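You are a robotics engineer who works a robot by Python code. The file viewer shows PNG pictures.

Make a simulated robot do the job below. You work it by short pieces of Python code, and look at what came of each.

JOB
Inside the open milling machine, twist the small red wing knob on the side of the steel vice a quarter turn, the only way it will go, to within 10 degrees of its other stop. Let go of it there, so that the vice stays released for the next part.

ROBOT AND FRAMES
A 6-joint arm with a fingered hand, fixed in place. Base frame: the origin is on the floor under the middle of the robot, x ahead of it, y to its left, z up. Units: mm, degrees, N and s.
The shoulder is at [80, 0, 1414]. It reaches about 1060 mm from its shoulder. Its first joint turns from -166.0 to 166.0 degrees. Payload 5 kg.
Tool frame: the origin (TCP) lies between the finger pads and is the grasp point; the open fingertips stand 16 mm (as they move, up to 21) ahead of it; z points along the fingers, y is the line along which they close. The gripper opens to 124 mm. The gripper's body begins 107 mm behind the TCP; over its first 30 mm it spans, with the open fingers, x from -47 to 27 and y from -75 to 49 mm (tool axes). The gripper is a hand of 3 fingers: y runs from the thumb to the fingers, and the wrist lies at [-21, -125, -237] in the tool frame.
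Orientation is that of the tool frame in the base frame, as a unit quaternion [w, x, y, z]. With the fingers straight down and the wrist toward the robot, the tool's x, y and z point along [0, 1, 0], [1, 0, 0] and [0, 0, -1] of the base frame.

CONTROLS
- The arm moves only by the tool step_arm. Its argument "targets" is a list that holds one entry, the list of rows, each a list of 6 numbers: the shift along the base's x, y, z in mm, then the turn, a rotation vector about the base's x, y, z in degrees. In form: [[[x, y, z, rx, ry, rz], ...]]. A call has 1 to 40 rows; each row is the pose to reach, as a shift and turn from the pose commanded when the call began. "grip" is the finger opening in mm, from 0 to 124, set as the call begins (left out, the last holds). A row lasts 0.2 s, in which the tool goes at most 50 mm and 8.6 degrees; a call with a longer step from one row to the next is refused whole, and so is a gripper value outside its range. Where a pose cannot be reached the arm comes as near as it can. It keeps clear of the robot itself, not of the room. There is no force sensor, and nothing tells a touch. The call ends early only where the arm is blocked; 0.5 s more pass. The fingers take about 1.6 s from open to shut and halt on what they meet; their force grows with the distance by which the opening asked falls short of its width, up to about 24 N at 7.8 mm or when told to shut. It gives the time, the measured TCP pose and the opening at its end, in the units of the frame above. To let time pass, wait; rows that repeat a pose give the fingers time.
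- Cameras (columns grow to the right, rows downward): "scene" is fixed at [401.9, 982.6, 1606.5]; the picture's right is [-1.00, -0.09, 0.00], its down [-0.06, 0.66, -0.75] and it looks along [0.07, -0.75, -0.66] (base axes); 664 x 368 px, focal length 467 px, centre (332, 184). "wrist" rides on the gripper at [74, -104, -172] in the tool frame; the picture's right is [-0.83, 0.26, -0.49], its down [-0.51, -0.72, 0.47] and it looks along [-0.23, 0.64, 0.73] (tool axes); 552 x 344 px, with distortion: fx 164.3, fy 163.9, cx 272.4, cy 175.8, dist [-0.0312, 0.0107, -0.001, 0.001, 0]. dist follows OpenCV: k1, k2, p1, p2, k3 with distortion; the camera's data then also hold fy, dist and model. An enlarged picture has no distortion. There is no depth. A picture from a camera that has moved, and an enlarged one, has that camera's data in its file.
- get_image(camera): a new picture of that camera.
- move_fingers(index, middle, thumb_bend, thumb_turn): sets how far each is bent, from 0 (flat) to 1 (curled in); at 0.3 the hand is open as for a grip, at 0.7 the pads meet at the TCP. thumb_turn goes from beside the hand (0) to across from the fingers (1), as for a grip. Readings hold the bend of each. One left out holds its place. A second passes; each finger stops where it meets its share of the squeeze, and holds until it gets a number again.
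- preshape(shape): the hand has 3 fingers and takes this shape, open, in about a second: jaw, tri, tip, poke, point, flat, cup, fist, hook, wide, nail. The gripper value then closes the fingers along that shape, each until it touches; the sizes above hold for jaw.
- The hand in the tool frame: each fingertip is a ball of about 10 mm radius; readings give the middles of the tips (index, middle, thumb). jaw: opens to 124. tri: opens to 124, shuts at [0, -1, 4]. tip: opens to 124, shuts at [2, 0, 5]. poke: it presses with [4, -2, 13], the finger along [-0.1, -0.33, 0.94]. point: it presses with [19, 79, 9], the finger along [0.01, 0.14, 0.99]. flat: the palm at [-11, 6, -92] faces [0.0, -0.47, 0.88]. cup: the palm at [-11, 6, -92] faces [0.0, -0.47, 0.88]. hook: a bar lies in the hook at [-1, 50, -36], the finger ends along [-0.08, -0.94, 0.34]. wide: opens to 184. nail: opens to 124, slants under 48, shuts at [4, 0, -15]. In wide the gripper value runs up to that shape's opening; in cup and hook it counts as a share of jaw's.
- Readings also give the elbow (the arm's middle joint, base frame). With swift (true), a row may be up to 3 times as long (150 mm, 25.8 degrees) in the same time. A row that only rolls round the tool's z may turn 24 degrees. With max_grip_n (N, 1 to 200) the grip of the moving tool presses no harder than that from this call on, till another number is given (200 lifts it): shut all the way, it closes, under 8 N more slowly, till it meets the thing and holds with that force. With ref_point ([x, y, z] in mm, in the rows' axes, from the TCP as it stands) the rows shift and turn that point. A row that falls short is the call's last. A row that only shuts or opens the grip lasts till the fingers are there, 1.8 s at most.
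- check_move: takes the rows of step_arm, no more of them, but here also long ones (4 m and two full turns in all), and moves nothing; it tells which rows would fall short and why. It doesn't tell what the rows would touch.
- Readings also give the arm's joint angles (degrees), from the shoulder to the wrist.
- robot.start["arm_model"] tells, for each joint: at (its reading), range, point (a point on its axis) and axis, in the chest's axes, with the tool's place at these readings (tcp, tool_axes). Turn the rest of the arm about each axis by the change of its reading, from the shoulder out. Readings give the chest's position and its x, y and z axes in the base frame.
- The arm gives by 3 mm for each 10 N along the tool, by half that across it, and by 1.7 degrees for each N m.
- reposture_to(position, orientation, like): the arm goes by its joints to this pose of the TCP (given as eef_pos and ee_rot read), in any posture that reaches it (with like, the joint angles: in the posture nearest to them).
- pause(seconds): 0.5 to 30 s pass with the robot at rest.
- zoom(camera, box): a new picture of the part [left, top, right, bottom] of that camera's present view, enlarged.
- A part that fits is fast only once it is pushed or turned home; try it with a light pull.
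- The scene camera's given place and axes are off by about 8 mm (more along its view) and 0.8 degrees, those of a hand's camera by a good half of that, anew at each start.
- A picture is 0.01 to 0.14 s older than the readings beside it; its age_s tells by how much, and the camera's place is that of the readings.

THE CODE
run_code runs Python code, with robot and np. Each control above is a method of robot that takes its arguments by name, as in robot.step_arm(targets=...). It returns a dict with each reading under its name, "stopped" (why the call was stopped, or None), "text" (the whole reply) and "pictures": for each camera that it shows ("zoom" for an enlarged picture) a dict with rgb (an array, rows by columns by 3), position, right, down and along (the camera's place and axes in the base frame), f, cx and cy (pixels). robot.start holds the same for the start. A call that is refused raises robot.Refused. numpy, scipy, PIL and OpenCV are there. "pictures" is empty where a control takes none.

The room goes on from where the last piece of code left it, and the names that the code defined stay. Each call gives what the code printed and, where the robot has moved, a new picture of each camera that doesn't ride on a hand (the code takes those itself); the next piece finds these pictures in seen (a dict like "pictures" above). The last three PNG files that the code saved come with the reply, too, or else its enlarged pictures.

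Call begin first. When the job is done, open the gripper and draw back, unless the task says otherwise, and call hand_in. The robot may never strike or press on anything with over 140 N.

Request:
begin()

```text
The code runs in /workdir/runs/start0.
time: 0.0
eef_pos: [782.9, -19.0, 1131.2]
ee_rot: [0.0, 0.707, 0.707, 0.001]
width: 123.6
shape: jaw
bend: [0.3, 0.3, 0.3, 0.97]
fingertips: [[8.8, 70.3, 3.5], [-15.7, 71.3, 5.0], [-0.1, -71.4, 1.5]]
joint angles: [4.0, 40.2, 0.0, 96.5, 2.4, -99.8, -2.8]
elbow: [378.4, -22.6, 1122.9]
chest position: [0.1, -0.5, 1421.5]
chest axes: [[1.0, 0.0, 0.0], [0.0, 1.0, 0.0], [0.0, 0.0, 1.0]]
at 0 s; pictures: scene
```

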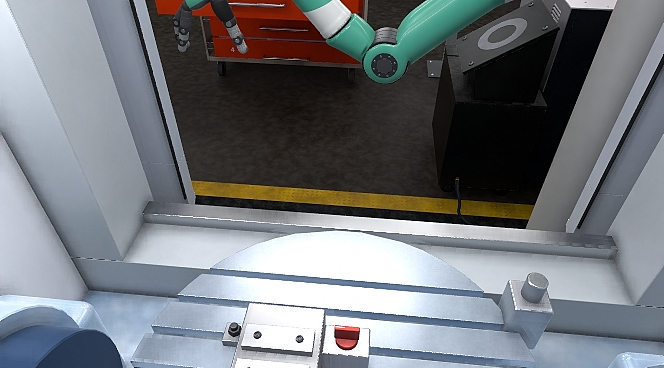

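```python
import json
for k,v in robot.start.items():
    if k!='pictures': print(k, v)
for k,p in robot.start['pictures'].items():
    print(k,{a:b for a,b in p.items() if a!='rgb'})
from PIL import Image
w=robot.get_image(camera='wrist')
p=w['pictures']['wrist']; print({a:b for a,b in p.items() if a!='rgb'})
Image.fromarray(p['rgb']).resize((1104,688),Image.LANCZOS).save('w.png')
z=robot.zoom(camera='scene',box=[290,298,400,368])
p=z['pictures']['zoom']; print({a:b for a,b in p.items() if a!='rgb'})
Image.fromarray(p['rgb']).save('z.png')
Image.fromarray(robot.start['pictures']['scene']['rgb']).resize((1328,736),Image.LANCZOS).save('s.png')
```

```text
stopped None
text time: 0.0
eef_pos: [782.9, -19.0, 1131.2]
ee_rot: [0.0, 0.707, 0.707, 0.001]
width: 123.6
shape: jaw
bend: [0.3, 0.3, 0.3, 0.97]
fingertips: [[8.8, 70.3, 3.5], [-15.7, 71.3, 5.0], [-0.1, -71.4, 1.5]]
joint angles: [4.0, 40.2, 0.0, 96.5, 2.4, -99.8, -2.8]
elbow: [378.4, -22.6, 1122.9]
chest position: [0.1, -0.5, 1421.5]
chest axes: [[1.0, 0.0, 0.0], [0.0, 1.0, 0.0], [0.0, 0.0, 1.0]]
time 0.0
eef_pos [782.9, -19.0, 1131.2]
ee_rot [0.0, 0.707, 0.707, 0.001]
width 123.6
shape jaw
bend [0.3, 0.3, 0.3, 0.97]
fingertips [[8.8, 70.3, 3.5], [-15.7, 71.3, 5.0], [-0.1, -71.4, 1.5]]
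joint angles [4.0, 40.2, 0.0, 96.5, 2.4, -99.8, -2.8]
elbow [378.4, -22.6, 1122.9]
chest position [0.1, -0.5, 1421.5]
chest axes [[1.0, 0.0, 0.0], [0.0, 1.0, 0.0], [0.0, 0.0, 1.0]]
arm_model {'at': [3.96, 40.21, 0.0, 96.53, 2.42, -99.79, -2.75], 'range': [[-164.0, 164.0], [-66.0, 124.0], [0.0, 0.0], [2.0, 147.0], [-164.0, 164.0], [-115.0, 55.0], [-172.0, 172.0]], 'point': [[79.9, 0.0, 98.9], [80.0, 0.0, -7.8], [160.1, -5.5, -102.9], [377.4, -20.6, -299.1], [486.7, -28.2, -240.5], [657.8, -40.0, -58.3], [699.9, -40.0, -114.2]], 'axis': [[0.0, 0.0, -1.0], [-0.0691, -0.9976, 0.0], [0.0, 0.0, 0.0], [-0.0691, -0.9976, 0.0], [0.6837, -0.0474, 0.7283], [-0.0384, -0.9988, -0.0289], [0.6019, 0.0, -0.7986]], 'slides': [False, False, False, False, False, False, False], 'tcp': [782.7, -18.7, -295.7], 'tool_axes': [[0.0001, 1.0, 0.0], [1.0, -0.0001, 0.0001], [0.0001, 0.0, -1.0]]}
scene {'position': array([ 401.9,  982.6, 1606.5]), 'right': array([-0.9958, -0.0916,  0.    ]), 'down': array([-0.0603,  0.6558, -0.7525]), 'along': array([ 0.069 , -0.7494, -0.6585]), 'f': 466.8, 'cx': 332.0, 'cy': 184.0, 'age_s': 0.045}
wrist {'position': array([ 679.7,   55. , 1305.8]), 'right': array([ 0.2614, -0.8305,  0.492 ]), 'down': array([-0.7218, -0.5066, -0.4715]), 'along': array([ 0.6409, -0.2319, -0.7318]), 'f': 164.3, 'cx': 272.4, 'cy': 175.8, 'fy': 163.9, 'dist': array([-0.0312,  0.0107, -0.001 ,  0.001 ,  0.    ]), 'model': 'radial', 'age_s': 0.023}
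{'position': array([ 679.7,   55. , 1305.8]), 'right': array([ 0.2614, -0.8305,  0.492 ]), 'down': array([-0.7218, -0.5066, -0.4715]), 'along': array([ 0.6409, -0.2319, -0.7318]), 'f': 164.3, 'cx': 272.4, 'cy': 175.8, 'fy': 163.9, 'dist': array([-0.0312,  0.0107, -0.001 ,  0.001 ,  0.    ]), 'model': 'radial', 'age_s': 0.023}
{'position': array([ 401.9,  982.6, 1606.5]), 'right': array([-0.9958, -0.0916,  0.    ]), 'down': array([-0.0603,  0.6558, -0.7525]), 'along': array([ 0.069 , -0.7494, -0.6585]), 'f': 2454.2, 'cx': 263.7, 'cy': -599.3, 'age_s': 0.045}
at 0 s; pictures: w.png, z.png, s.png
```

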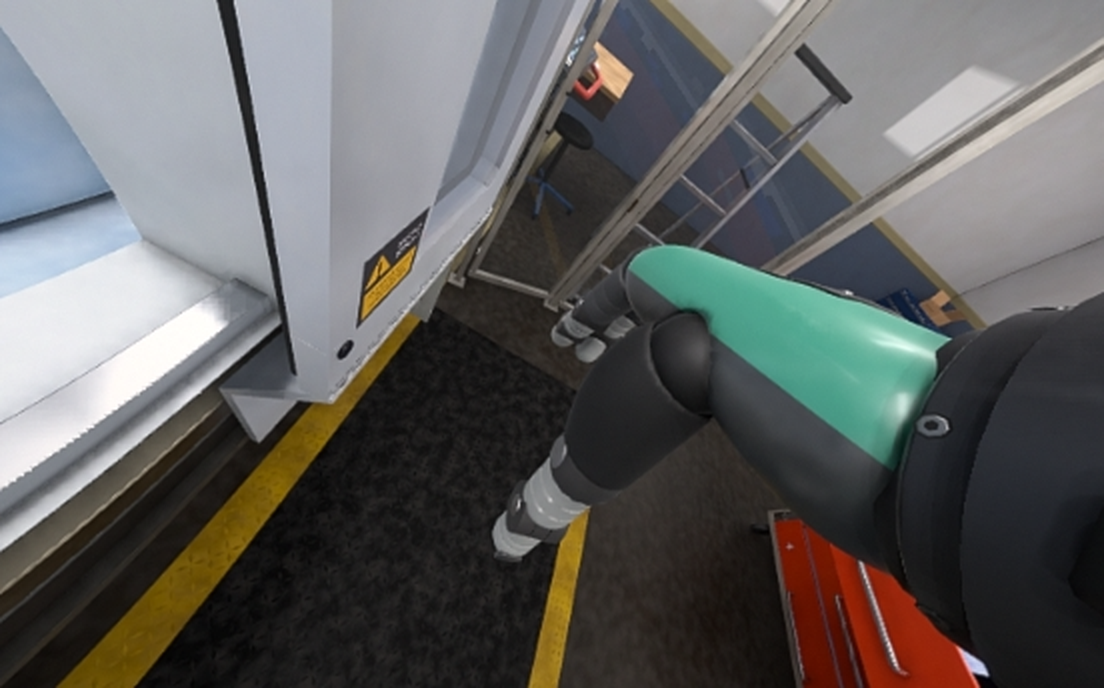

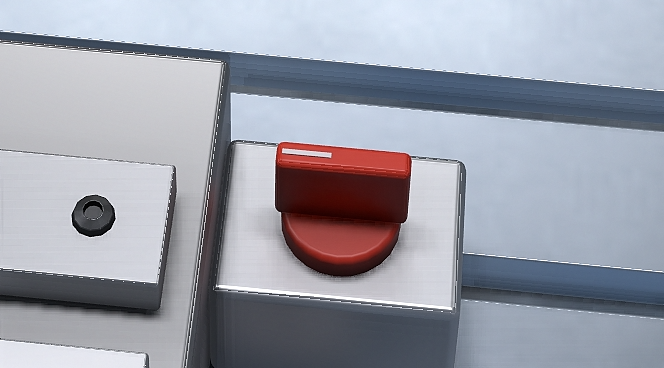

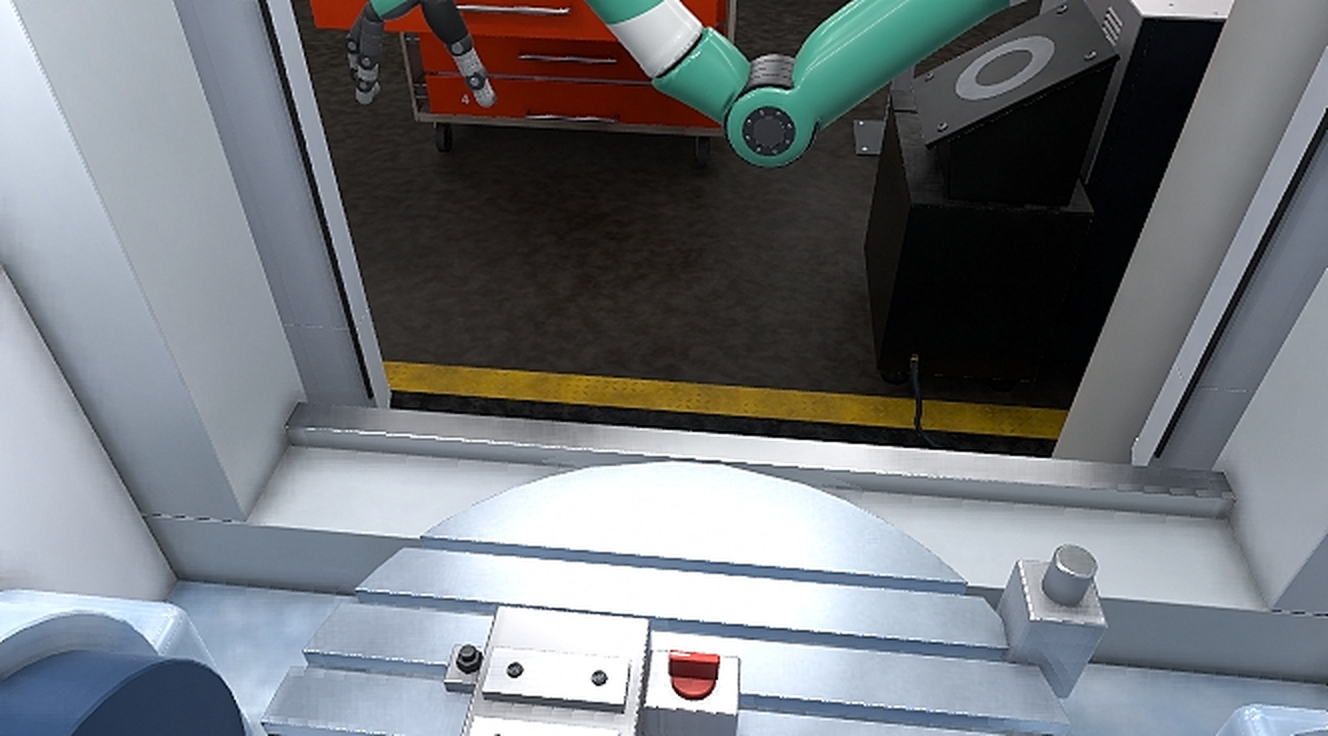

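```python
import cv2
from scipy.spatial.transform import Rotation as R
np.set_printoptions(precision=2,suppress=True)
def ray(p,u,v):
    if 'dist' in p and p['dist'] is not None:
        K=np.array([[p['f'],0,p['cx']],[0,p.get('fy',p['f']),p['cy']],[0,0,1.]])
        x,y=cv2.undistortPointsIter(np.array([[[u,v]]],float),K,np.array(p['dist'],float),None,None,(3,100,1e-9))[0,0]
    else:
        x=(u-p['cx'])/p['f'];y=(v-p['cy'])/p['f']
    d=np.array(p['along'])+x*np.array(p['right'])+y*np.array(p['down'])
    return np.array(p['position'],float),d/np.linalg.norm(d)
def tri(rays):
    A=np.zeros((3,3));b=np.zeros(3)
    for o,d in rays:
        M=np.eye(3)-np.outer(d,d);A+=M;b+=M@o
    X=np.linalg.solve(A,b)
    return X,[float(np.linalg.norm(np.cross(X-o,d))) for o,d in rays]
def atz(p,u,v,z):
    o,d=ray(p,u,v);return o+d*(z-o[2])/d[2]
def proj(p,X):
    X=np.atleast_2d(X)-p['position']
    c=np.stack([X@p['right'],X@p['down'],X@p['along']],1)
    K=np.array([[p['f'],0,p['cx']],[0,p.get('fy',p['f']),p['cy']],[0,0,1.]])
    d=np.array(p['dist'],float) if 'dist' in p else np.zeros(5)
    return cv2.projectPoints(c,np.zeros(3),np.zeros(3),K,d)[0][:,0]
S0=robot.start['pictures']['scene'];W0=w['pictures']['wrist']
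print(tri([ray(S0,145,213),ray(W0,235/2,280/2)]))
print(tri([ray(S0,150,202),ray(W0,272/2,297/2)]))
print(tri([ray(S0,122,260),ray(W0,141/2,240/2)]))
for z in (850,900,950,1000,1050,1100):
    print(z,atz(S0,347,336,z),atz(S0,145,213,z),atz(S0,615,243,z),atz(S0,340,231,z))
```

```text
(array([875.91, 305.01, 897.88]), [6.409000824887226, 6.409000824887377])
(array([880.81, 267.09, 894.51]), [6.538207331502171, 6.538207331502055])
(array([882.24, 415.86, 871.46]), [2.554092951979857, 2.554092951979852])
850 [416.44 531.48 850.  ] [899.8 261.8 850. ] [-142.51  257.79  850.  ] [449.15 276.92 850.  ]
900 [415.48 561.29 900.  ] [866.89 309.44 900.  ] [-106.53  305.69  900.  ] [446.03 323.56 900.  ]
950 [414.52 591.11 950.  ] [833.99 357.08 950.  ] [-70.55 353.6  950.  ] [442.91 370.2  950.  ]
1000 [ 413.56  620.93 1000.  ] [ 801.08  404.73 1000.  ] [ -34.56  401.5  1000.  ] [ 439.78  416.84 1000.  ]
1050 [ 412.6   650.74 1050.  ] [ 768.17  452.37 1050.  ] [   1.42  449.41 1050.  ] [ 436.66  463.48 1050.  ]
1100 [ 411.64  680.56 1100.  ] [ 735.26  500.01 1100.  ] [  37.4   497.32 1100.  ] [ 433.54  510.13 1100.  ]
at 0 s; pictures: none, as the robot has not moved
```

```python
def q2R(q): return R.from_quat([q[1],q[2],q[3],q[0]])
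def R2q(r):
    x,y,z,w_=r.as_quat(); return [w_,x,y,z]
R0=R.from_matrix(np.array([[0,1,0],[1,0,0],[0,0,-1.]]).T)
def Rz(a): return R.from_euler('z',a,degrees=True)
cmd={'p':np.array(robot.start['eef_pos'],float),'R':R0}
def rows_to(p,Rt,step=35,astep=7):
    dp=np.array(p,float)-cmd['p']; rv=(Rt*cmd['R'].inv()).as_rotvec(degrees=True)
    n=max(1,int(np.ceil(max(np.linalg.norm(dp)/step,np.linalg.norm(rv)/astep))))
    return [list(map(float,np.r_[dp*(i+1)/n,rv*(i+1)/n])) for i in range(n)]
def show(r):
    print({k:r[k] for k in ('time','stopped','eef_pos','ee_rot','width','joint angles','elbow','fingertips','bend') if k in r})
last={}
def go(p,Rt,step=35,astep=7,quiet=False,**kw):
    rows=rows_to(p,Rt,step,astep)
    assert len(rows)<=40
    r=robot.step_arm(targets=[rows],**kw)
    cmd['p']=np.array(p,float);cmd['R']=Rt
    last['r']=r
    if not quiet: show(r)
    e=np.array(r['eef_pos'])-cmd['p']; ea=(q2R(r['ee_rot'])*Rt.inv()).as_rotvec(degrees=True)
    print('err',e,ea,'stopped',r['stopped'])
    return r
def chk(p,Rt):
    print(robot.check_move(targets=[rows_to(p,Rt)])['text'])
def wpic(name='w.png',s=2):
    p=robot.get_image(camera='wrist')['pictures']['wrist']
    Image.fromarray(p['rgb']).resize((552*s,344*s),Image.LANCZOS).save(name); return p
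def zpic(cam,box,name):
    p=robot.zoom(camera=cam,box=[int(b) for b in box])['pictures']['zoom']
    Image.fromarray(p['rgb']).save(name); return p
chk([620,100,1200],Rz(60)*R0)
```

```text
would fall short: row 6, 7, 8, 9 (row 6: joint 5 at its end (1 is at the shoulder); short by 23.0 mm and 6.0 degrees; no clear posture reaches the last pose from here; it does with the tool turned by [13.0, -8.0, 0.0] degrees about the base axes)
fingertips at the last pose, as now bent (base frame): [[647.0, 166.0, 1197.0], [670.0, 155.0, 1196.0], [584.0, 38.0, 1199.0]]
at 0 s; pictures: scene
```

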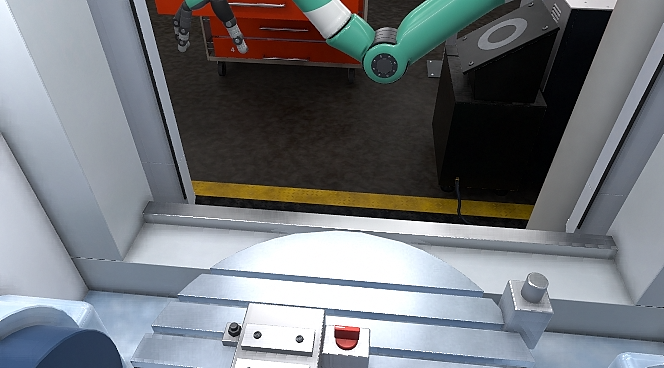

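```python
from scipy.optimize import least_squares
am=robot.start['arm_model']; CH=np.array(robot.start['chest position'])
q0=np.array(am['at']);PT=np.array(am['point'])+CH;AX=np.array(am['axis']);RG=np.array(am['range'])
T0=np.array(robot.start['eef_pos']);
act=[0,1,3,4,5,6]
def fk(q):
    Rr=np.eye(3);t=np.zeros(3);pts=[]
    for i in range(7):
        pts.append(Rr@PT[i]+t)
        if i==2: continue
        Ri=R.from_rotvec(AX[i]/np.linalg.norm(AX[i])*np.radians(q[i]-q0[i])).as_matrix()
        t=t+Rr@(PT[i]-Ri@PT[i]);Rr=Rr@Ri
    return Rr@(np.array(am['tcp'])+CH)+t,R.from_matrix(Rr)*R0,np.array(pts)
def ik(p,Rt,qs):
    def f(x):
        q=np.zeros(7);q[act]=x
        a,b,_=fk(q)
        return np.r_[a-p,(b*Rt.inv()).as_rotvec(degrees=True)*5]
    s=least_squares(f,np.clip(np.array(qs)[act],RG[act,0]+.01,RG[act,1]-.01),bounds=(RG[act,0],RG[act,1]))
    q=np.zeros(7);q[act]=s.x
    return q,np.linalg.norm(s.fun)
for z in (950,1000,1050):
  K=atz(S0,347,336,z)
  q=q0.copy();q[0]=-60
  print('K',K)
  for yaw in (60,30,0,-30):
    q,e=ik(K,Rz(yaw)*R0,q);print(yaw,q,round(e,1),fk(q)[2][3],fk(q)[2][5])
  q=q0.copy();q[0]=-60
  for yaw in (90,120,150,180):
    q,e=ik(K,Rz(yaw)*R0,q);print(yaw,q,round(e,1),fk(q)[2][3],fk(q)[2][5])
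```

```text
K [414.52 591.11 950.  ]
60 [-58.43  24.76   0.    92.59   0.96 -80.36  -1.41] 0.0 [ 189.87  178.3  1053.52] [ 370.51  472.29 1187.4 ]
30 [-65.11  25.82   0.    90.89 -20.32 -85.36  31.03] 0.0 [ 171.12  195.86 1057.46] [ 316.99  510.22 1187.4 ]
0 [-69.82  31.86   0.    80.8  -34.67 -96.67  60.7 ] 0.0 [ 167.19  236.76 1082.21] [ 289.61  569.83 1187.39]
-30 [ -71.26   41.68    0.     63.38  -38.55 -108.71   89.65] 0.0 [ 178.18  288.88 1130.14] [ 295.7   635.15 1187.38]
90 [-52.68  29.     0.    85.64  21.52 -84.14 -33.64] 0.0 [ 223.03  187.08 1070.  ] [ 435.83  466.21 1187.4 ]
120 [-49.94  37.47   0.    70.99  34.53 -93.33 -63.27] 0.0 [ 262.74  216.82 1108.48] [ 495.44  493.6  1187.39]
150 [ -50.38   49.44    0.     48.79   37.41 -102.34  -92.7 ] 0.0 [ 297.51  262.21 1173.97] [ 533.36  547.12 1187.38]
180 [ -53.14   68.11    0.     11.6    29.44 -101.13 -126.55] 8.6 [ 319.9   319.41 1295.76] [ 532.85  603.43 1191.04]
K [ 413.56  620.93 1000.  ]
60 [-60.05  30.76   0.    91.01  -0.03 -84.76   0.05] 0.0 [ 202.96  212.93 1077.39] [ 369.55  502.11 1237.4 ]
30 [-66.41  32.     0.    88.85 -20.93 -89.63  30.64] 0.0 [ 181.46  231.86 1082.8 ] [ 316.03  540.04 1237.4 ]
0 [-70.83  38.1    0.    77.92 -35.25 -99.94  59.52] 0.0 [ 174.33  270.86 1111.62] [ 288.65  599.65 1237.39]
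-30 [ -72.12   48.23    0.     58.92  -39.03 -110.86   88.94] 0.0 [ 183.15  319.19 1166.82] [ 294.74  664.96 1237.38]
90 [-54.45  34.67   0.    84.11  20.51 -87.44 -30.67] 0.0 [ 236.24  218.09 1094.97] [ 434.87  496.02 1237.4 ]
120 [-51.65  42.95   0.    68.93  34.18 -95.26 -60.01] 0.0 [ 273.47  244.03 1136.99] [ 494.48  523.41 1237.39]
150 [ -51.92   55.47    0.     44.74   37.7  -102.99  -90.22] 0.0 [ 304.73  286.32 1211.14] [ 532.4   576.94 1237.39]
180 [ -54.47   72.04    0.     11.6    30.29 -102.87 -123.56] 16.1 [ 316.54  330.72 1323.4 ] [ 526.5   624.77 1243.23]
K [ 412.6   650.74 1050.  ]
60 [-61.54  37.18   0.    88.13  -0.93 -88.32   1.26] 0.0 [ 214.58  247.78 1107.06] [ 368.59  531.93 1287.4 ]
30 [-67.6   38.59   0.    85.48 -21.58 -93.    30.41] 0.0 [ 190.45  267.5  1114.09] [ 315.07  569.86 1287.4 ]
0 [ -71.76   44.83    0.     73.56  -35.81 -102.35   58.8 ] 0.0 [ 180.4   304.09 1147.36] [ 287.69  629.47 1287.39]
-30 [ -72.91   55.65    0.     52.22  -39.22 -111.9    89.09] 0.0 [ 187.25  348.37 1212.25] [ 293.77  694.78 1287.38]
90 [-56.08  40.83   0.    81.23  19.63 -90.04 -28.22] 0.0 [ 248.16  249.58 1125.66] [ 433.91  525.84 1287.4 ]
120 [-53.25  49.07   0.    65.28  33.82 -96.48 -57.4 ] 0.0 [ 283.15  271.52 1171.77] [ 493.51  553.23 1287.39]
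150 [ -53.37   62.92    0.     37.45   37.72 -102.25  -88.96] 0.0 [ 311.24  310.53 1260.1 ] [ 531.44  606.75 1287.39]
180 [ -55.71   75.9     0.     11.6    31.13 -104.15 -120.69] 26.5 [ 312.23  340.01 1351.  ] [ 518.37  642.32 1295.33]
at 0 s; pictures: none, as the robot has not moved
```

```python
def Rt(yaw,tilt=0): # tilt>0 : fingers lean toward +y tool (forward)
    return Rz(yaw)*R.from_euler('y',-tilt,degrees=True)*R0
print(Rt(0,30).as_matrix())
for P,RR in (([680,130,1180],Rt(45,25)),([620,150,1200],Rt(60,30)),([560,200,1200],Rt(60,30)),([500,300,1200],Rt(60,25))):
    q,e=ik(np.array(P),RR,q0);print(P,q,e,fk(q)[2][3],fk(q)[2][5])
chk([620,150,1200],Rt(60,30))
```

```text
[[ 0.    0.87  0.5 ]
 [ 1.    0.    0.  ]
 [ 0.    0.5  -0.87]]
[680, 130, 1180] [  4.38  27.01   0.   118.38  42.18 -93.43 -25.59] 4.787884871104009e-13 [ 303.16  -17.61 1062.02] [ 544.08  -36.06 1342.37]
[620, 150, 1200] [  7.25  25.53   0.   121.41  58.94 -97.65 -30.5 ] 2.1921438403805945e-11 [ 292.94  -27.61 1056.36] [ 525.02  -57.13 1343.14]
[560, 200, 1200] [  0.99  19.76   0.   132.3   54.35 -97.81 -24.43] 1.5843193284450888e-12 [ 257.64   -3.57 1036.61] [ 465.02   -7.13 1343.14]
[500, 300, 1200] [ -17.55   19.32    0.    138.93   37.42 -101.22  -14.76] 1.2153415852074101e-11 [ 246.62   52.2  1035.25] [ 411.69  104.43 1362.37]
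every row is in reach
fingertips at the last pose, as now bent (base frame): [[644.0, 210.0, 1233.0], [666.0, 198.0, 1233.0], [589.0, 97.0, 1164.0]]
at 0 s; pictures: scene
```

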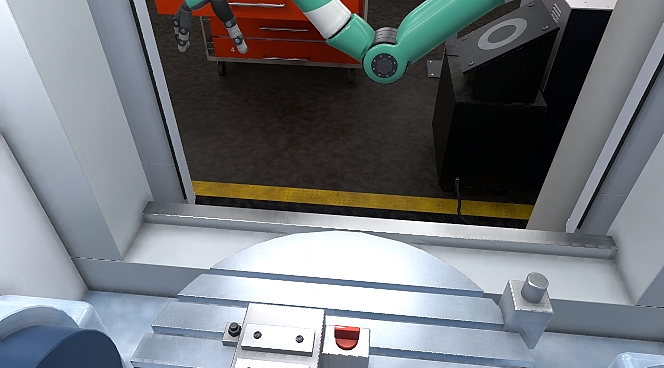

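```python
go([600,130,1200],Rt(65,32))
W1=wpic('w.png')
print({a:b for a,b in W1.items() if a!='rgb'})
```

```text
{'time': 3.6, 'stopped': None, 'eef_pos': [601.8, 129.3, 1199.1], 'ee_rot': [0.06, 0.209, 0.939, 0.268], 'width': 123.8, 'joint angles': [11.4, 24.1, 0.0, 120.5, 66.8, -99.6, -34.9], 'elbow': [281.5, -40.3, 1050.0], 'fingertips': [[8.8, 70.3, 3.5], [-15.7, 71.3, 5.0], [-0.1, -71.4, 1.5]], 'bend': [0.3, 0.3, 0.3, 0.97]}
err [ 1.8 -0.7 -0.9] [-0.14  0.02 -0.11] stopped None
{'position': array([ 458. ,   -1. , 1291.8]), 'right': array([ 0.74, -0.39,  0.56]), 'down': array([ 0.31, -0.55, -0.78]), 'along': array([ 0.6 ,  0.74, -0.28]), 'f': 164.3, 'cx': 272.4, 'cy': 175.8, 'fy': 163.9, 'dist': array([-0.03,  0.01, -0.  ,  0.  ,  0.  ]), 'model': 'radial', 'age_s': 0.035}
at 4 s; pictures: scene, w.png
```

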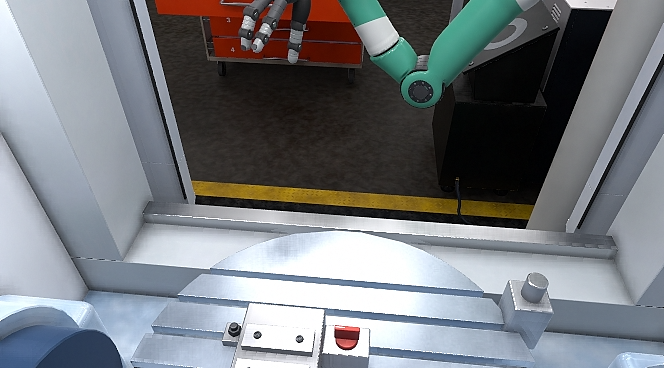

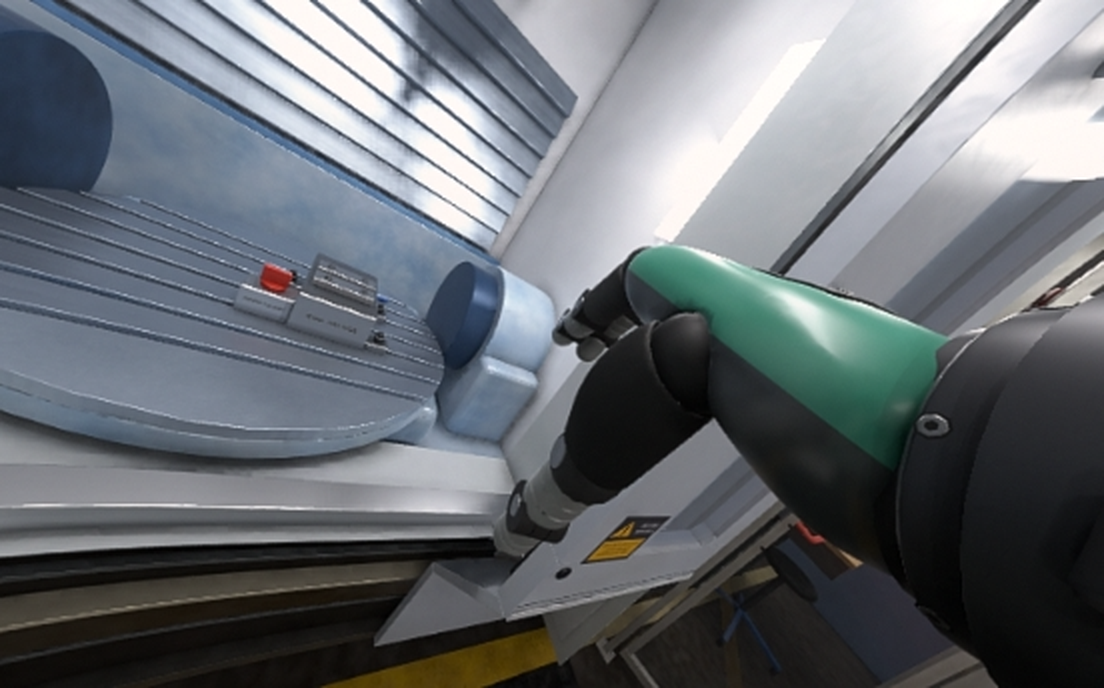

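```python
Z1=zpic('wrist',[108,118,200,176],'z.png')
print({a:b for a,b in Z1.items() if a!='rgb'})
ZS=zpic('scene',[290,298,400,368],'zs.png')
print(tri([ray(S0,347,332),ray(W1,277/2,272/2)]))
```

```text
{'position': array([ 458. ,   -1. , 1291.8]), 'right': array([ 0.74, -0.39,  0.56]), 'down': array([ 0.31, -0.55, -0.78]), 'along': array([ 0.6 ,  0.74, -0.28]), 'f': 948.8, 'cx': 973.0, 'cy': 342.7, 'age_s': 0.035}
(array([ 414.9 ,  617.92, 1005.47]), [1.0201961274247613, 1.0201961274246591])
at 4 s; pictures: z.png, zs.png
```

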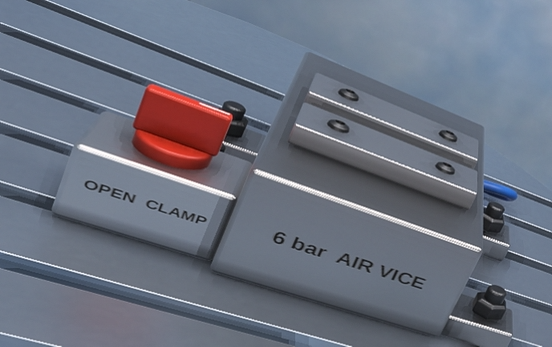

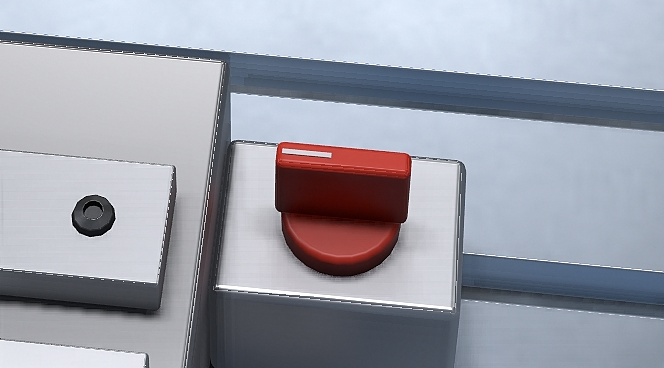

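```python
pairs={'mark in':((331,155),(200,102)),'mark out':((283,151),(229,114)),
'blk front x+':((231,142),(238,197)),'blk front x-':((464,162),(76,146)),'blk back x-':((455,308),(104,111)),
'vice front x-':((226,60),(254,171)),'jaw front x-':((175,167),(294,124)),'bolt':((93,211),(338,125))}
for k,(a,b) in pairs.items():
    print(k,*tri([ray(ZS,*a),ray(Z1,*b)]))
Image.fromarray(Z1['rgb'][60:200,100:280]).resize((1080,840),Image.BICUBIC).save('a.png')
Image.fromarray(ZS['rgb'][120:300,250:450]).resize((1000,900),Image.BICUBIC).save('b.png')
```

```text
mark in [ 419.22  615.85 1013.36] [1.8830463331349292, 1.8830463331348677]
mark out [ 432.39  615.45 1012.84] [1.9387788898696734, 1.938778889869619]
blk front x+ [449.65 592.22 977.86] [2.2859102004708247, 2.2859102004707452]
blk front x- [381.74 592.06 976.75] [1.723227227765793, 1.7232272277657121]
blk back x- [382.43 637.94 978.25] [1.2654806586391296, 1.2654806586391203]
vice front x- [ 451.95  580.91 1001.92] [2.209569058429529, 2.209569058429472]
jaw front x- [ 460.68  625.24 1016.74] [1.900719291528645, 1.900719291528581]
bolt [ 480.48  641.54 1019.18] [1.9253818909708365, 1.925381890970755]
at 4 s; pictures: a.png, b.png
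```

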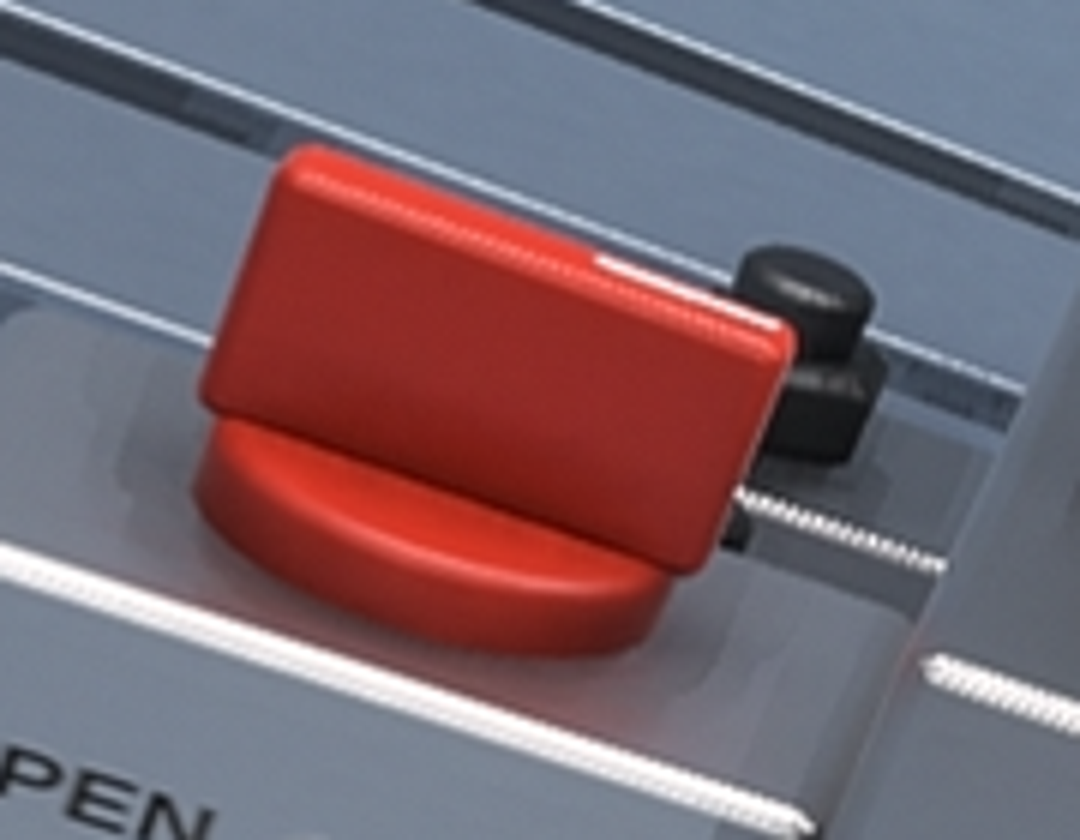

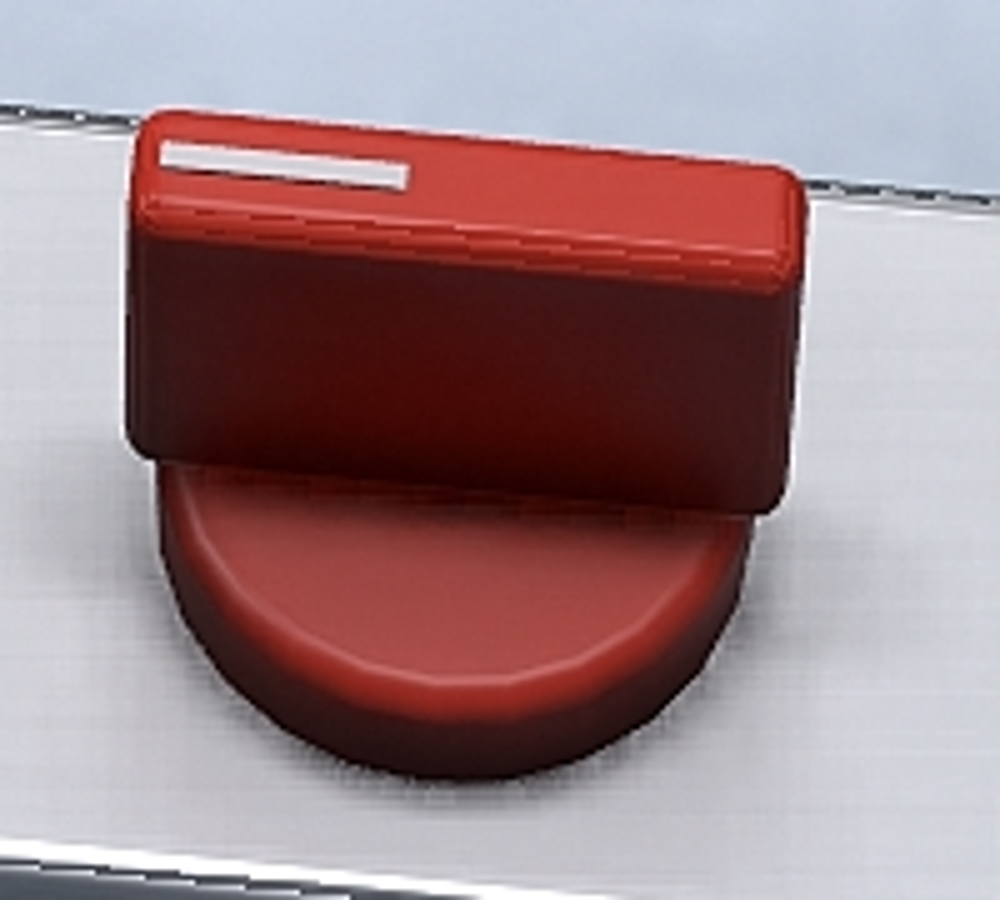

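```python
qn=np.array(last['r']['joint angles'])
for P,RR in (([520,230,1230],Rt(90,50)),([540,230,1260],Rt(90,60)),([500,260,1280],Rt(90,60)),([560,200,1280],Rt(85,65))):
    q,e=ik(np.array(P),RR,qn);print(P,q,e,fk(q)[2][3],fk(q)[2][5])
chk([540,230,1260],Rt(90,60))
```

```text
[520, 230, 1230] [  3.92  21.05   0.   116.79  90.9  -94.85 -42.22] 1.7412113787078699e-13 [ 265.65  -13.23 1040.69] [ 541.32  -32.14 1286.91]
[540, 230, 1260] [  4.46  21.78   0.   112.28  98.13 -88.32 -45.78] 4.1389459835979025e-13 [ 270.23  -15.33 1043.08] [ 561.32  -38.04 1270.53]
[500, 260, 1280] [  0.98  19.18   0.   120.66  95.28 -85.28 -40.31] 3.6786505954714465e-13 [ 253.79   -3.47 1034.82] [ 521.32   -8.04 1290.53]
[560, 200, 1280] [  8.13  21.48   0.   112.1  100.87 -83.99 -46.65] 5.105565885563152e-13 [ 267.    -27.21 1042.1 ] [ 557.88  -68.78 1267.12]
every row is in reach
fingertips at the last pose, as now bent (base frame): [[531.0, 269.0, 1321.0], [556.0, 271.0, 1321.0], [540.0, 196.0, 1198.0]]
at 4 s; pictures: scene
```

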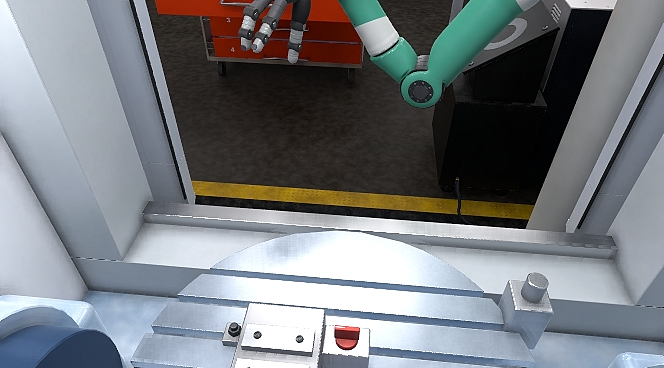

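```python
go([540,230,1260],Rt(90,60))
W2=wpic('w.png')
print({a:b for a,b in W2.items() if a!='rgb'})
K=np.array([415.5,615.5,1012])
print(proj(W2,[K,K+[0,0,200],K+[0,0,400]]))
```

```text
{'time': 5.4, 'stopped': None, 'eef_pos': [541.2, 230.5, 1260.2], 'ee_rot': [-0.002, 0.0, 0.865, 0.502], 'width': 123.8, 'joint angles': [4.6, 21.1, 0.0, 111.8, 98.3, -88.3, -46.8], 'elbow': [266.6, -13.8, 1039.7], 'fingertips': [[8.8, 70.3, 3.5], [-15.7, 71.3, 5.0], [-0.1, -71.4, 1.5]], 'bend': [0.3, 0.3, 0.3, 0.97]}
err [1.2 0.5 0.2] [0.26 0.2  0.11] stopped None
{'position': array([ 466.8,   29. , 1256.7]), 'right': array([ 0.83, -0.3 ,  0.47]), 'down': array([ 0.51,  0.05, -0.86]), 'along': array([0.24, 0.95, 0.19]), 'f': 164.3, 'cx': 272.4, 'cy': 175.8, 'fy': 163.9, 'dist': array([-0.03,  0.01, -0.  ,  0.  ,  0.  ]), 'model': 'radial', 'age_s': 0.034}
[[164.61 244.71]
 [199.74 188.41]
 [231.06 138.84]]
at 5 s; pictures: scene, w.png
```

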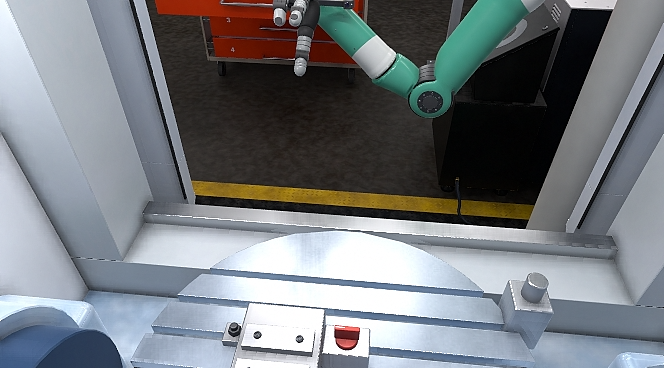

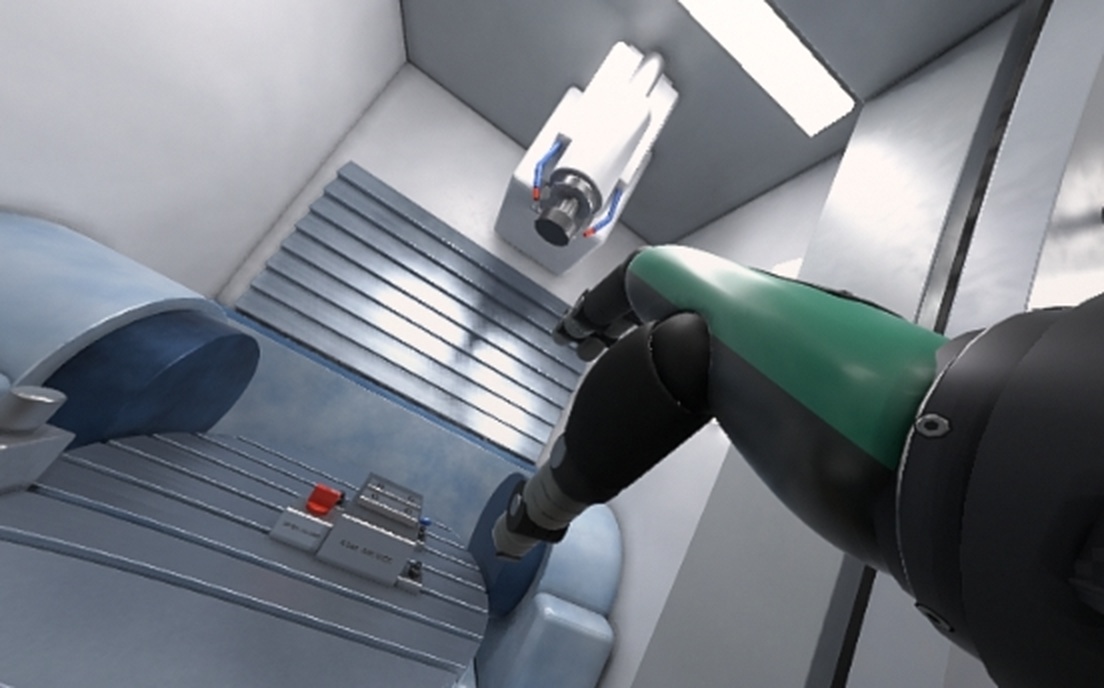

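```python
def sim(wps):
    q=np.array(last['r']['joint angles']);p0=cmd['p'];r0=cmd['R']
    for P,RR in wps:
        P=np.array(P,float);rv=(RR*r0.inv()).as_rotvec()
        for s in (.25,.5,.75,1):
            q,e=ik(p0+(P-p0)*s,R.from_rotvec(rv*s)*r0,q);pts=fk(q)[2]
            print(np.round(p0+(P-p0)*s),np.round(q),round(e,1),'elb',np.round(pts[3]),'wr',np.round(pts[5]))
        p0=P;r0=RR
sim([([470,450,1170],Rt(85,25)),([418,615,1100],Rt(90,0))])
```

```text
[ 522.  285. 1238.] [ -3.  21.   0. 117.  86. -89. -41.] 0.0 elb [ 264.    8. 1040.] wr [ 538.   21. 1289.]
[ 505.  340. 1215.] [-11.  21.   0. 121.  73. -90. -36.] 0.0 elb [ 262.   36. 1041.] wr [ 516.   87. 1305.]
[ 488.  395. 1192.] [-21.  23.   0. 122.  59. -92. -32.] 0.0 elb [ 263.   70. 1046.] wr [ 494.  158. 1320.]
[ 470.  450. 1170.] [-31.  25.   0. 119.  46. -95. -28.] 0.0 elb [ 262.  109. 1055.] wr [ 473.  235. 1332.]
[ 457.  491. 1152.] [-38.  28.   0. 115.  39. -97. -27.] 0.0 elb [ 264.  141. 1068.] wr [ 465.  296. 1337.]
[ 444.  532. 1135.] [-44.  32.   0. 108.  32. -98. -27.] 0.0 elb [ 264.  175. 1083.] wr [ 457.  358. 1340.]
[ 431.  574. 1118.] [-49.  36.   0. 100.  26. -99. -27.] 0.0 elb [ 262.  209. 1103.] wr [ 448.  423. 1340.]
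[ 418.  615. 1100.] [-54.  41.   0.  89.  21. -99. -27.] 0.0 elb [ 259.  244. 1128.] wr [ 439.  490. 1337.]
at 5 s; pictures: none, as the robot has not moved
```

```python
go([470,450,1170],Rt(85,25))
def kz(name,half=40,X=None):
    p=robot.get_image(camera='wrist')['pictures']['wrist']
    u,v=proj(p,K-[0,0,10] if X is None else X)[0]
    hw=half;hh=half*344/552
    u=np.clip(u,hw,552-hw);v=np.clip(v,hh,344-hh)
    return zpic('wrist',[u-hw,v-hh,u+hw,v+hh],name)
Z3=kz('z3.png',46)
go([418,615,1100],Rt(90,0),step=25,astep=5)
W4=wpic('w.png')
Z4=kz('z4.png',46)
```

```text
{'time': 7.5, 'stopped': None, 'eef_pos': [469.4, 451.3, 1171.4], 'ee_rot': [0.01, 0.042, 0.975, 0.216], 'width': 123.8, 'joint angles': [-31.3, 24.4, 0.0, 119.3, 45.4, -93.9, -28.7], 'elbow': [257.9, 107.9, 1052.1], 'fingertips': [[8.8, 70.3, 3.5], [-15.7, 71.3, 5.0], [-0.1, -71.4, 1.5]], 'bend': [0.3, 0.3, 0.3, 0.97]}
err [-0.6  1.3  1.4] [-0.02 -0.08  0.05] stopped None
{'time': 9.6, 'stopped': None, 'eef_pos': [416.7, 615.0, 1099.0], 'ee_rot': [0.0, -0.001, 1.0, -0.002], 'width': 123.8, 'joint angles': [-53.9, 40.6, 0.0, 89.3, 20.9, -98.2, -27.2], 'elbow': [257.0, 243.5, 1123.9], 'fingertips': [[8.8, 70.3, 3.5], [-15.7, 71.3, 5.0], [-0.1, -71.4, 1.5]], 'bend': [0.3, 0.3, 0.3, 0.97]}
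err [-1.3  0.  -1. ] [-0.23  0.    0.11] stopped None
at 10 s; pictures: scene, z3.png, w.png, z4.png
```

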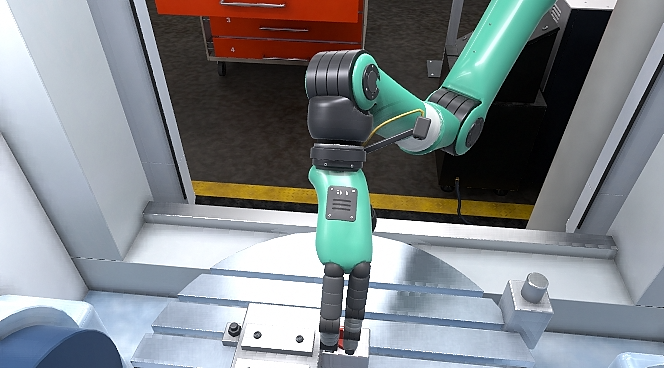

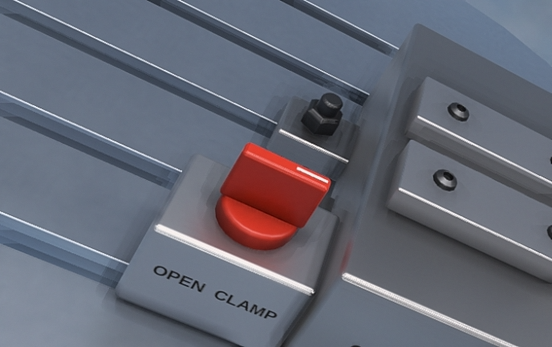

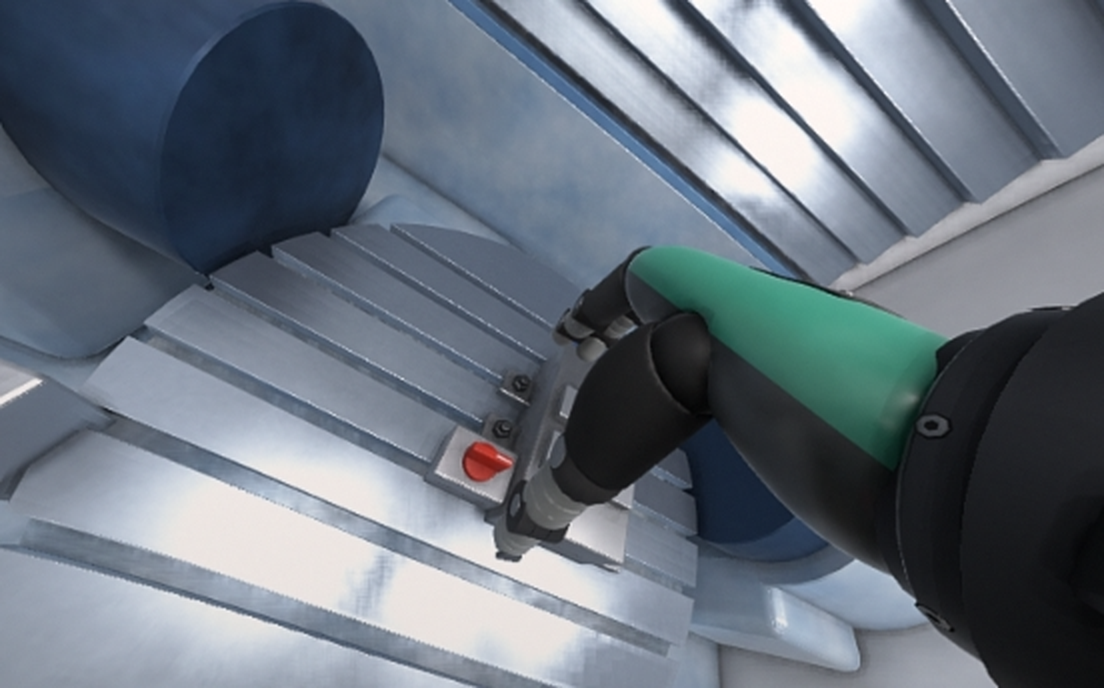

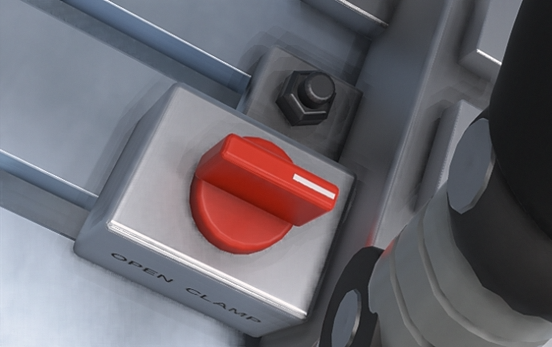

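```python
mi={'ZS':(ZS,(331.4,155.4)),'Z1':(Z1,(199.3,103.2)),'Z3':(Z3,(297.5,168.5)),'Z4':(Z4,(294,177.5))}
mo={'ZS':(ZS,(282,151)),'Z1':(Z1,(229.7,114.2)),'Z3':(Z3,(327.5,182)),'Z4':(Z4,(335.5,196))}
for ks in (['ZS','Z1','Z3','Z4'],['Z1','Z3','Z4'],['Z3','Z4'],['ZS','Z4']):
    print(ks,tri([ray(mi[k][0],*mi[k][1]) for k in ks]),tri([ray(mo[k][0],*mo[k][1]) for k in ks]))
r=robot.step_arm(targets=[[[0,0,0,0,0,0]]],grip=30);show(r);last['r']=r
def tips(r): return np.array(r['eef_pos'])+q2R(r['ee_rot']).apply(np.array(r['fingertips']))
print(tips(r))
from PIL import ImageDraw
def overlay(p,pts,name,rad=None,s=2):
    im=Image.fromarray(p['rgb']).resize((p['rgb'].shape[1]*s,p['rgb'].shape[0]*s),Image.BICUBIC);d=ImageDraw.Draw(im)
    for X in pts:
        u,v=(proj(p,X)[0]+0.5)*s
        d.ellipse([u-2,v-2,u+2,v+2],fill='yellow')
        if rad:
            c=np.array(X)-p['position'];c/=np.linalg.norm(c);a=np.cross(c,[0,0,1.]);a/=np.linalg.norm(a);b=np.cross(c,a)
            ring=[X+rad*(np.cos(t)*a+np.sin(t)*b) for t in np.linspace(0,2*np.pi,40)]
            d.line([tuple(x) for x in (proj(p,ring)+0.5)*s],fill='cyan')
    im.save(name)
Z5=kz('z5.png',60,X=np.array([416,615,1060]))
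overlay(Z5,tips(r),'z5.png',10)
ZS5=zpic('scene',[270,270,420,368],'zs5.png')
overlay(ZS5,tips(r),'zs5.png',10)
```

```text
['ZS', 'Z1', 'Z3', 'Z4'] (array([ 418.9 ,  613.98, 1011.26]), [1.6886886011950737, 2.9308533766404854, 1.48313208230806, 1.3556439493844106]) (array([ 432.41,  614.17, 1011.41]), [1.63474008186887, 2.964018631373405, 1.582031914654947, 1.1970715378944676])
['Z1', 'Z3', 'Z4'] (array([ 419.37,  613.26, 1011.88]), [2.4394436322863067, 1.3433165943675582, 1.9128332117927425]) (array([ 432.93,  613.92, 1011.62]), [2.5397139489307174, 1.5008035955703962, 1.7576330895434629])
['Z3', 'Z4'] (array([ 419.07,  614.62, 1008.63]), [0.7402247109712795, 0.7402247109713221]) (array([ 432.79,  615.37, 1008.15]), [0.5240828535772467, 0.5240828535773446])
['ZS', 'Z4'] (array([ 417.57,  613.83, 1010.26]), [0.27905262641848255, 0.27905262641834894]) (array([ 431.04,  614.16, 1010.98]), [0.2443120703683691, 0.24431207036835842])
{'time': 11.7, 'stopped': None, 'eef_pos': [416.9, 614.9, 1099.1], 'ee_rot': [0.002, 0.0, 1.0, 0.0], 'width': 29.8, 'joint angles': [-53.9, 40.4, 0.0, 89.5, 21.0, -98.0, -27.2], 'elbow': [253.8, 241.3, 1122.8], 'fingertips': [[8.6, 21.8, 3.9], [-16.0, 23.9, 4.5], [0.9, -22.8, 2.6]], 'bend': [0.62, 0.61, 0.61, 1.0]}
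[[ 408.32  636.7  1095.17]
 [ 432.92  638.8  1094.66]
 [ 416.01  592.1  1096.5 ]]
at 12 s; pictures: scene, z5.png, zs5.png
```

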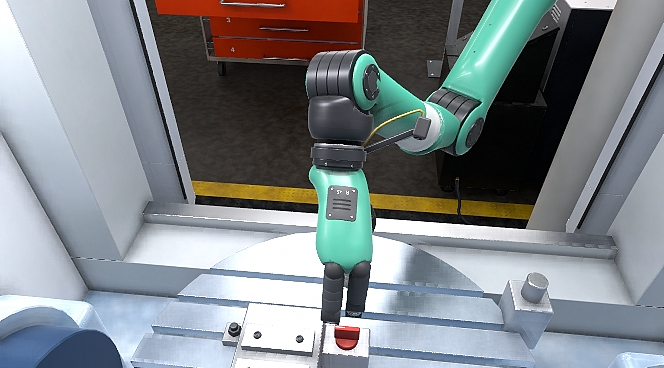

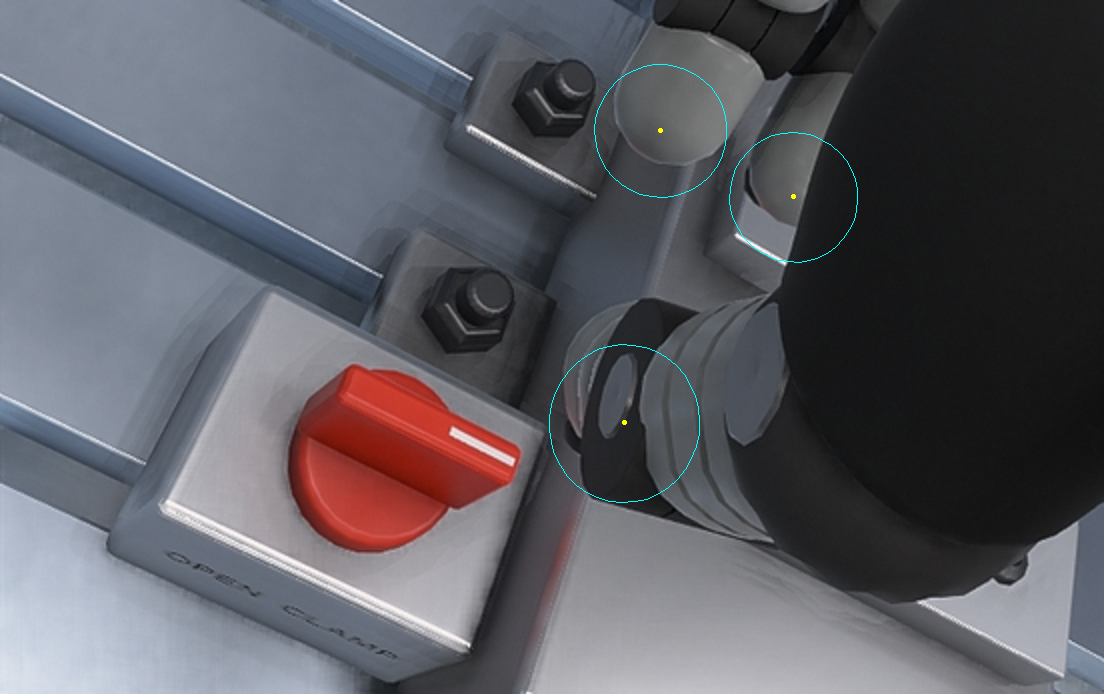

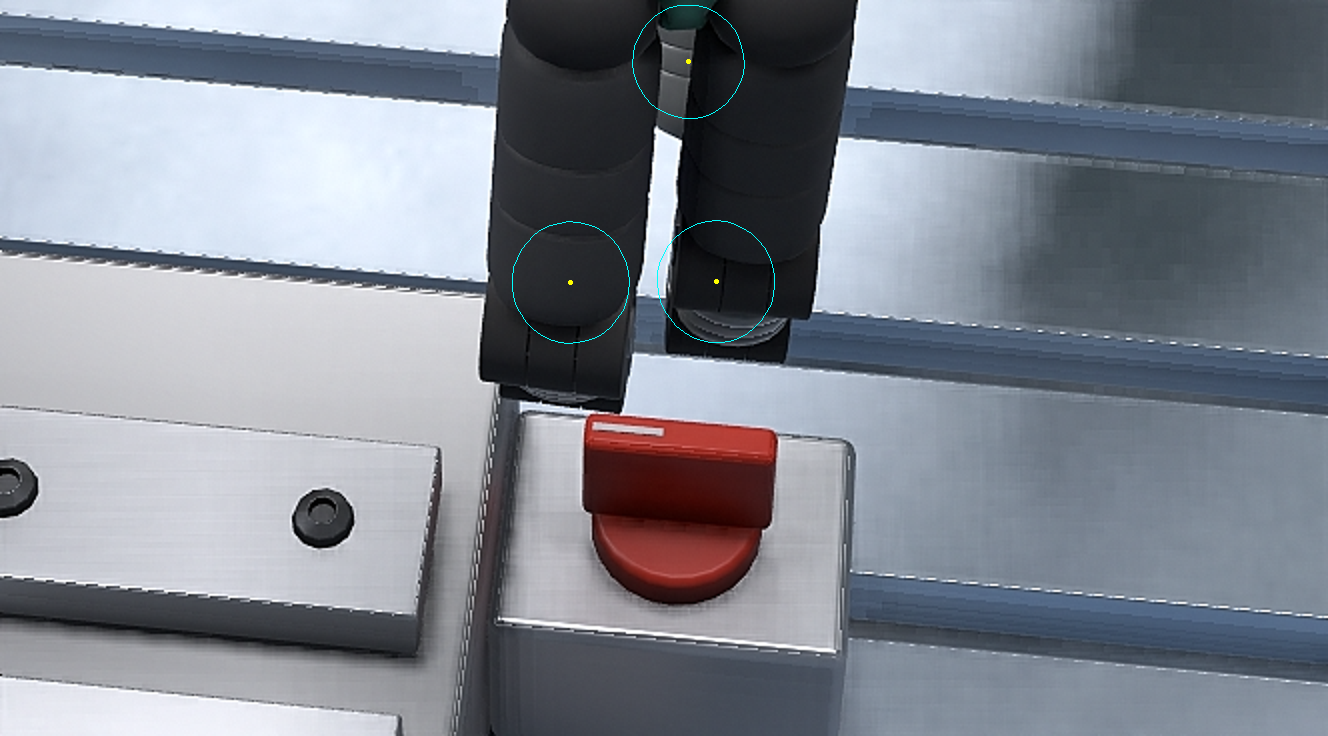

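```python
views=[]
r=go([416,615,1080],Rt(5,0),step=25,astep=7)
Za=kz('za.png',46);views.append((Za,r))
Sa=robot.get_image(camera='scene')['pictures']['scene'];Image.fromarray(Sa['rgb']).save('sa.png')
r=go([416,615,1080],Rt(145,0),step=25,astep=7)
Zb=kz('zb.png',46);views.append((Zb,r))
```

```text
{'time': 14.8, 'stopped': None, 'eef_pos': [417.1, 616.0, 1082.4], 'ee_rot': [-0.002, 0.677, 0.736, 0.0], 'width': 29.8, 'joint angles': [-69.8, 40.8, 0.0, 85.6, -34.3, -105.5, 49.4], 'elbow': [185.5, 282.5, 1127.8], 'fingertips': [[8.2, 24.6, 5.7], [-15.7, 25.0, 5.1], [0.1, -25.1, 3.1]], 'bend': [0.61, 0.6, 0.61, 1.0]}
err [1.1 1.  2.4] [ 0.15  0.17 -0.22] stopped None
{'time': 19.4, 'stopped': None, 'eef_pos': [415.2, 615.0, 1081.2], 'ee_rot': [0.001, -0.461, 0.887, 0.001], 'width': 29.8, 'joint angles': [-51.2, 55.0, 0.0, 57.2, 39.8, -109.6, -79.1], 'elbow': [307.1, 285.7, 1207.7], 'fingertips': [[8.2, 24.6, 5.7], [-15.7, 25.0, 5.1], [0.1, -25.1, 3.1]], 'bend': [0.61, 0.6, 0.61, 1.0]}
err [-0.8  0.   1.2] [ 0.15 -0.05 -0.08] stopped None
at 19 s; pictures: scene, za.png, sa.png, zb.png
```

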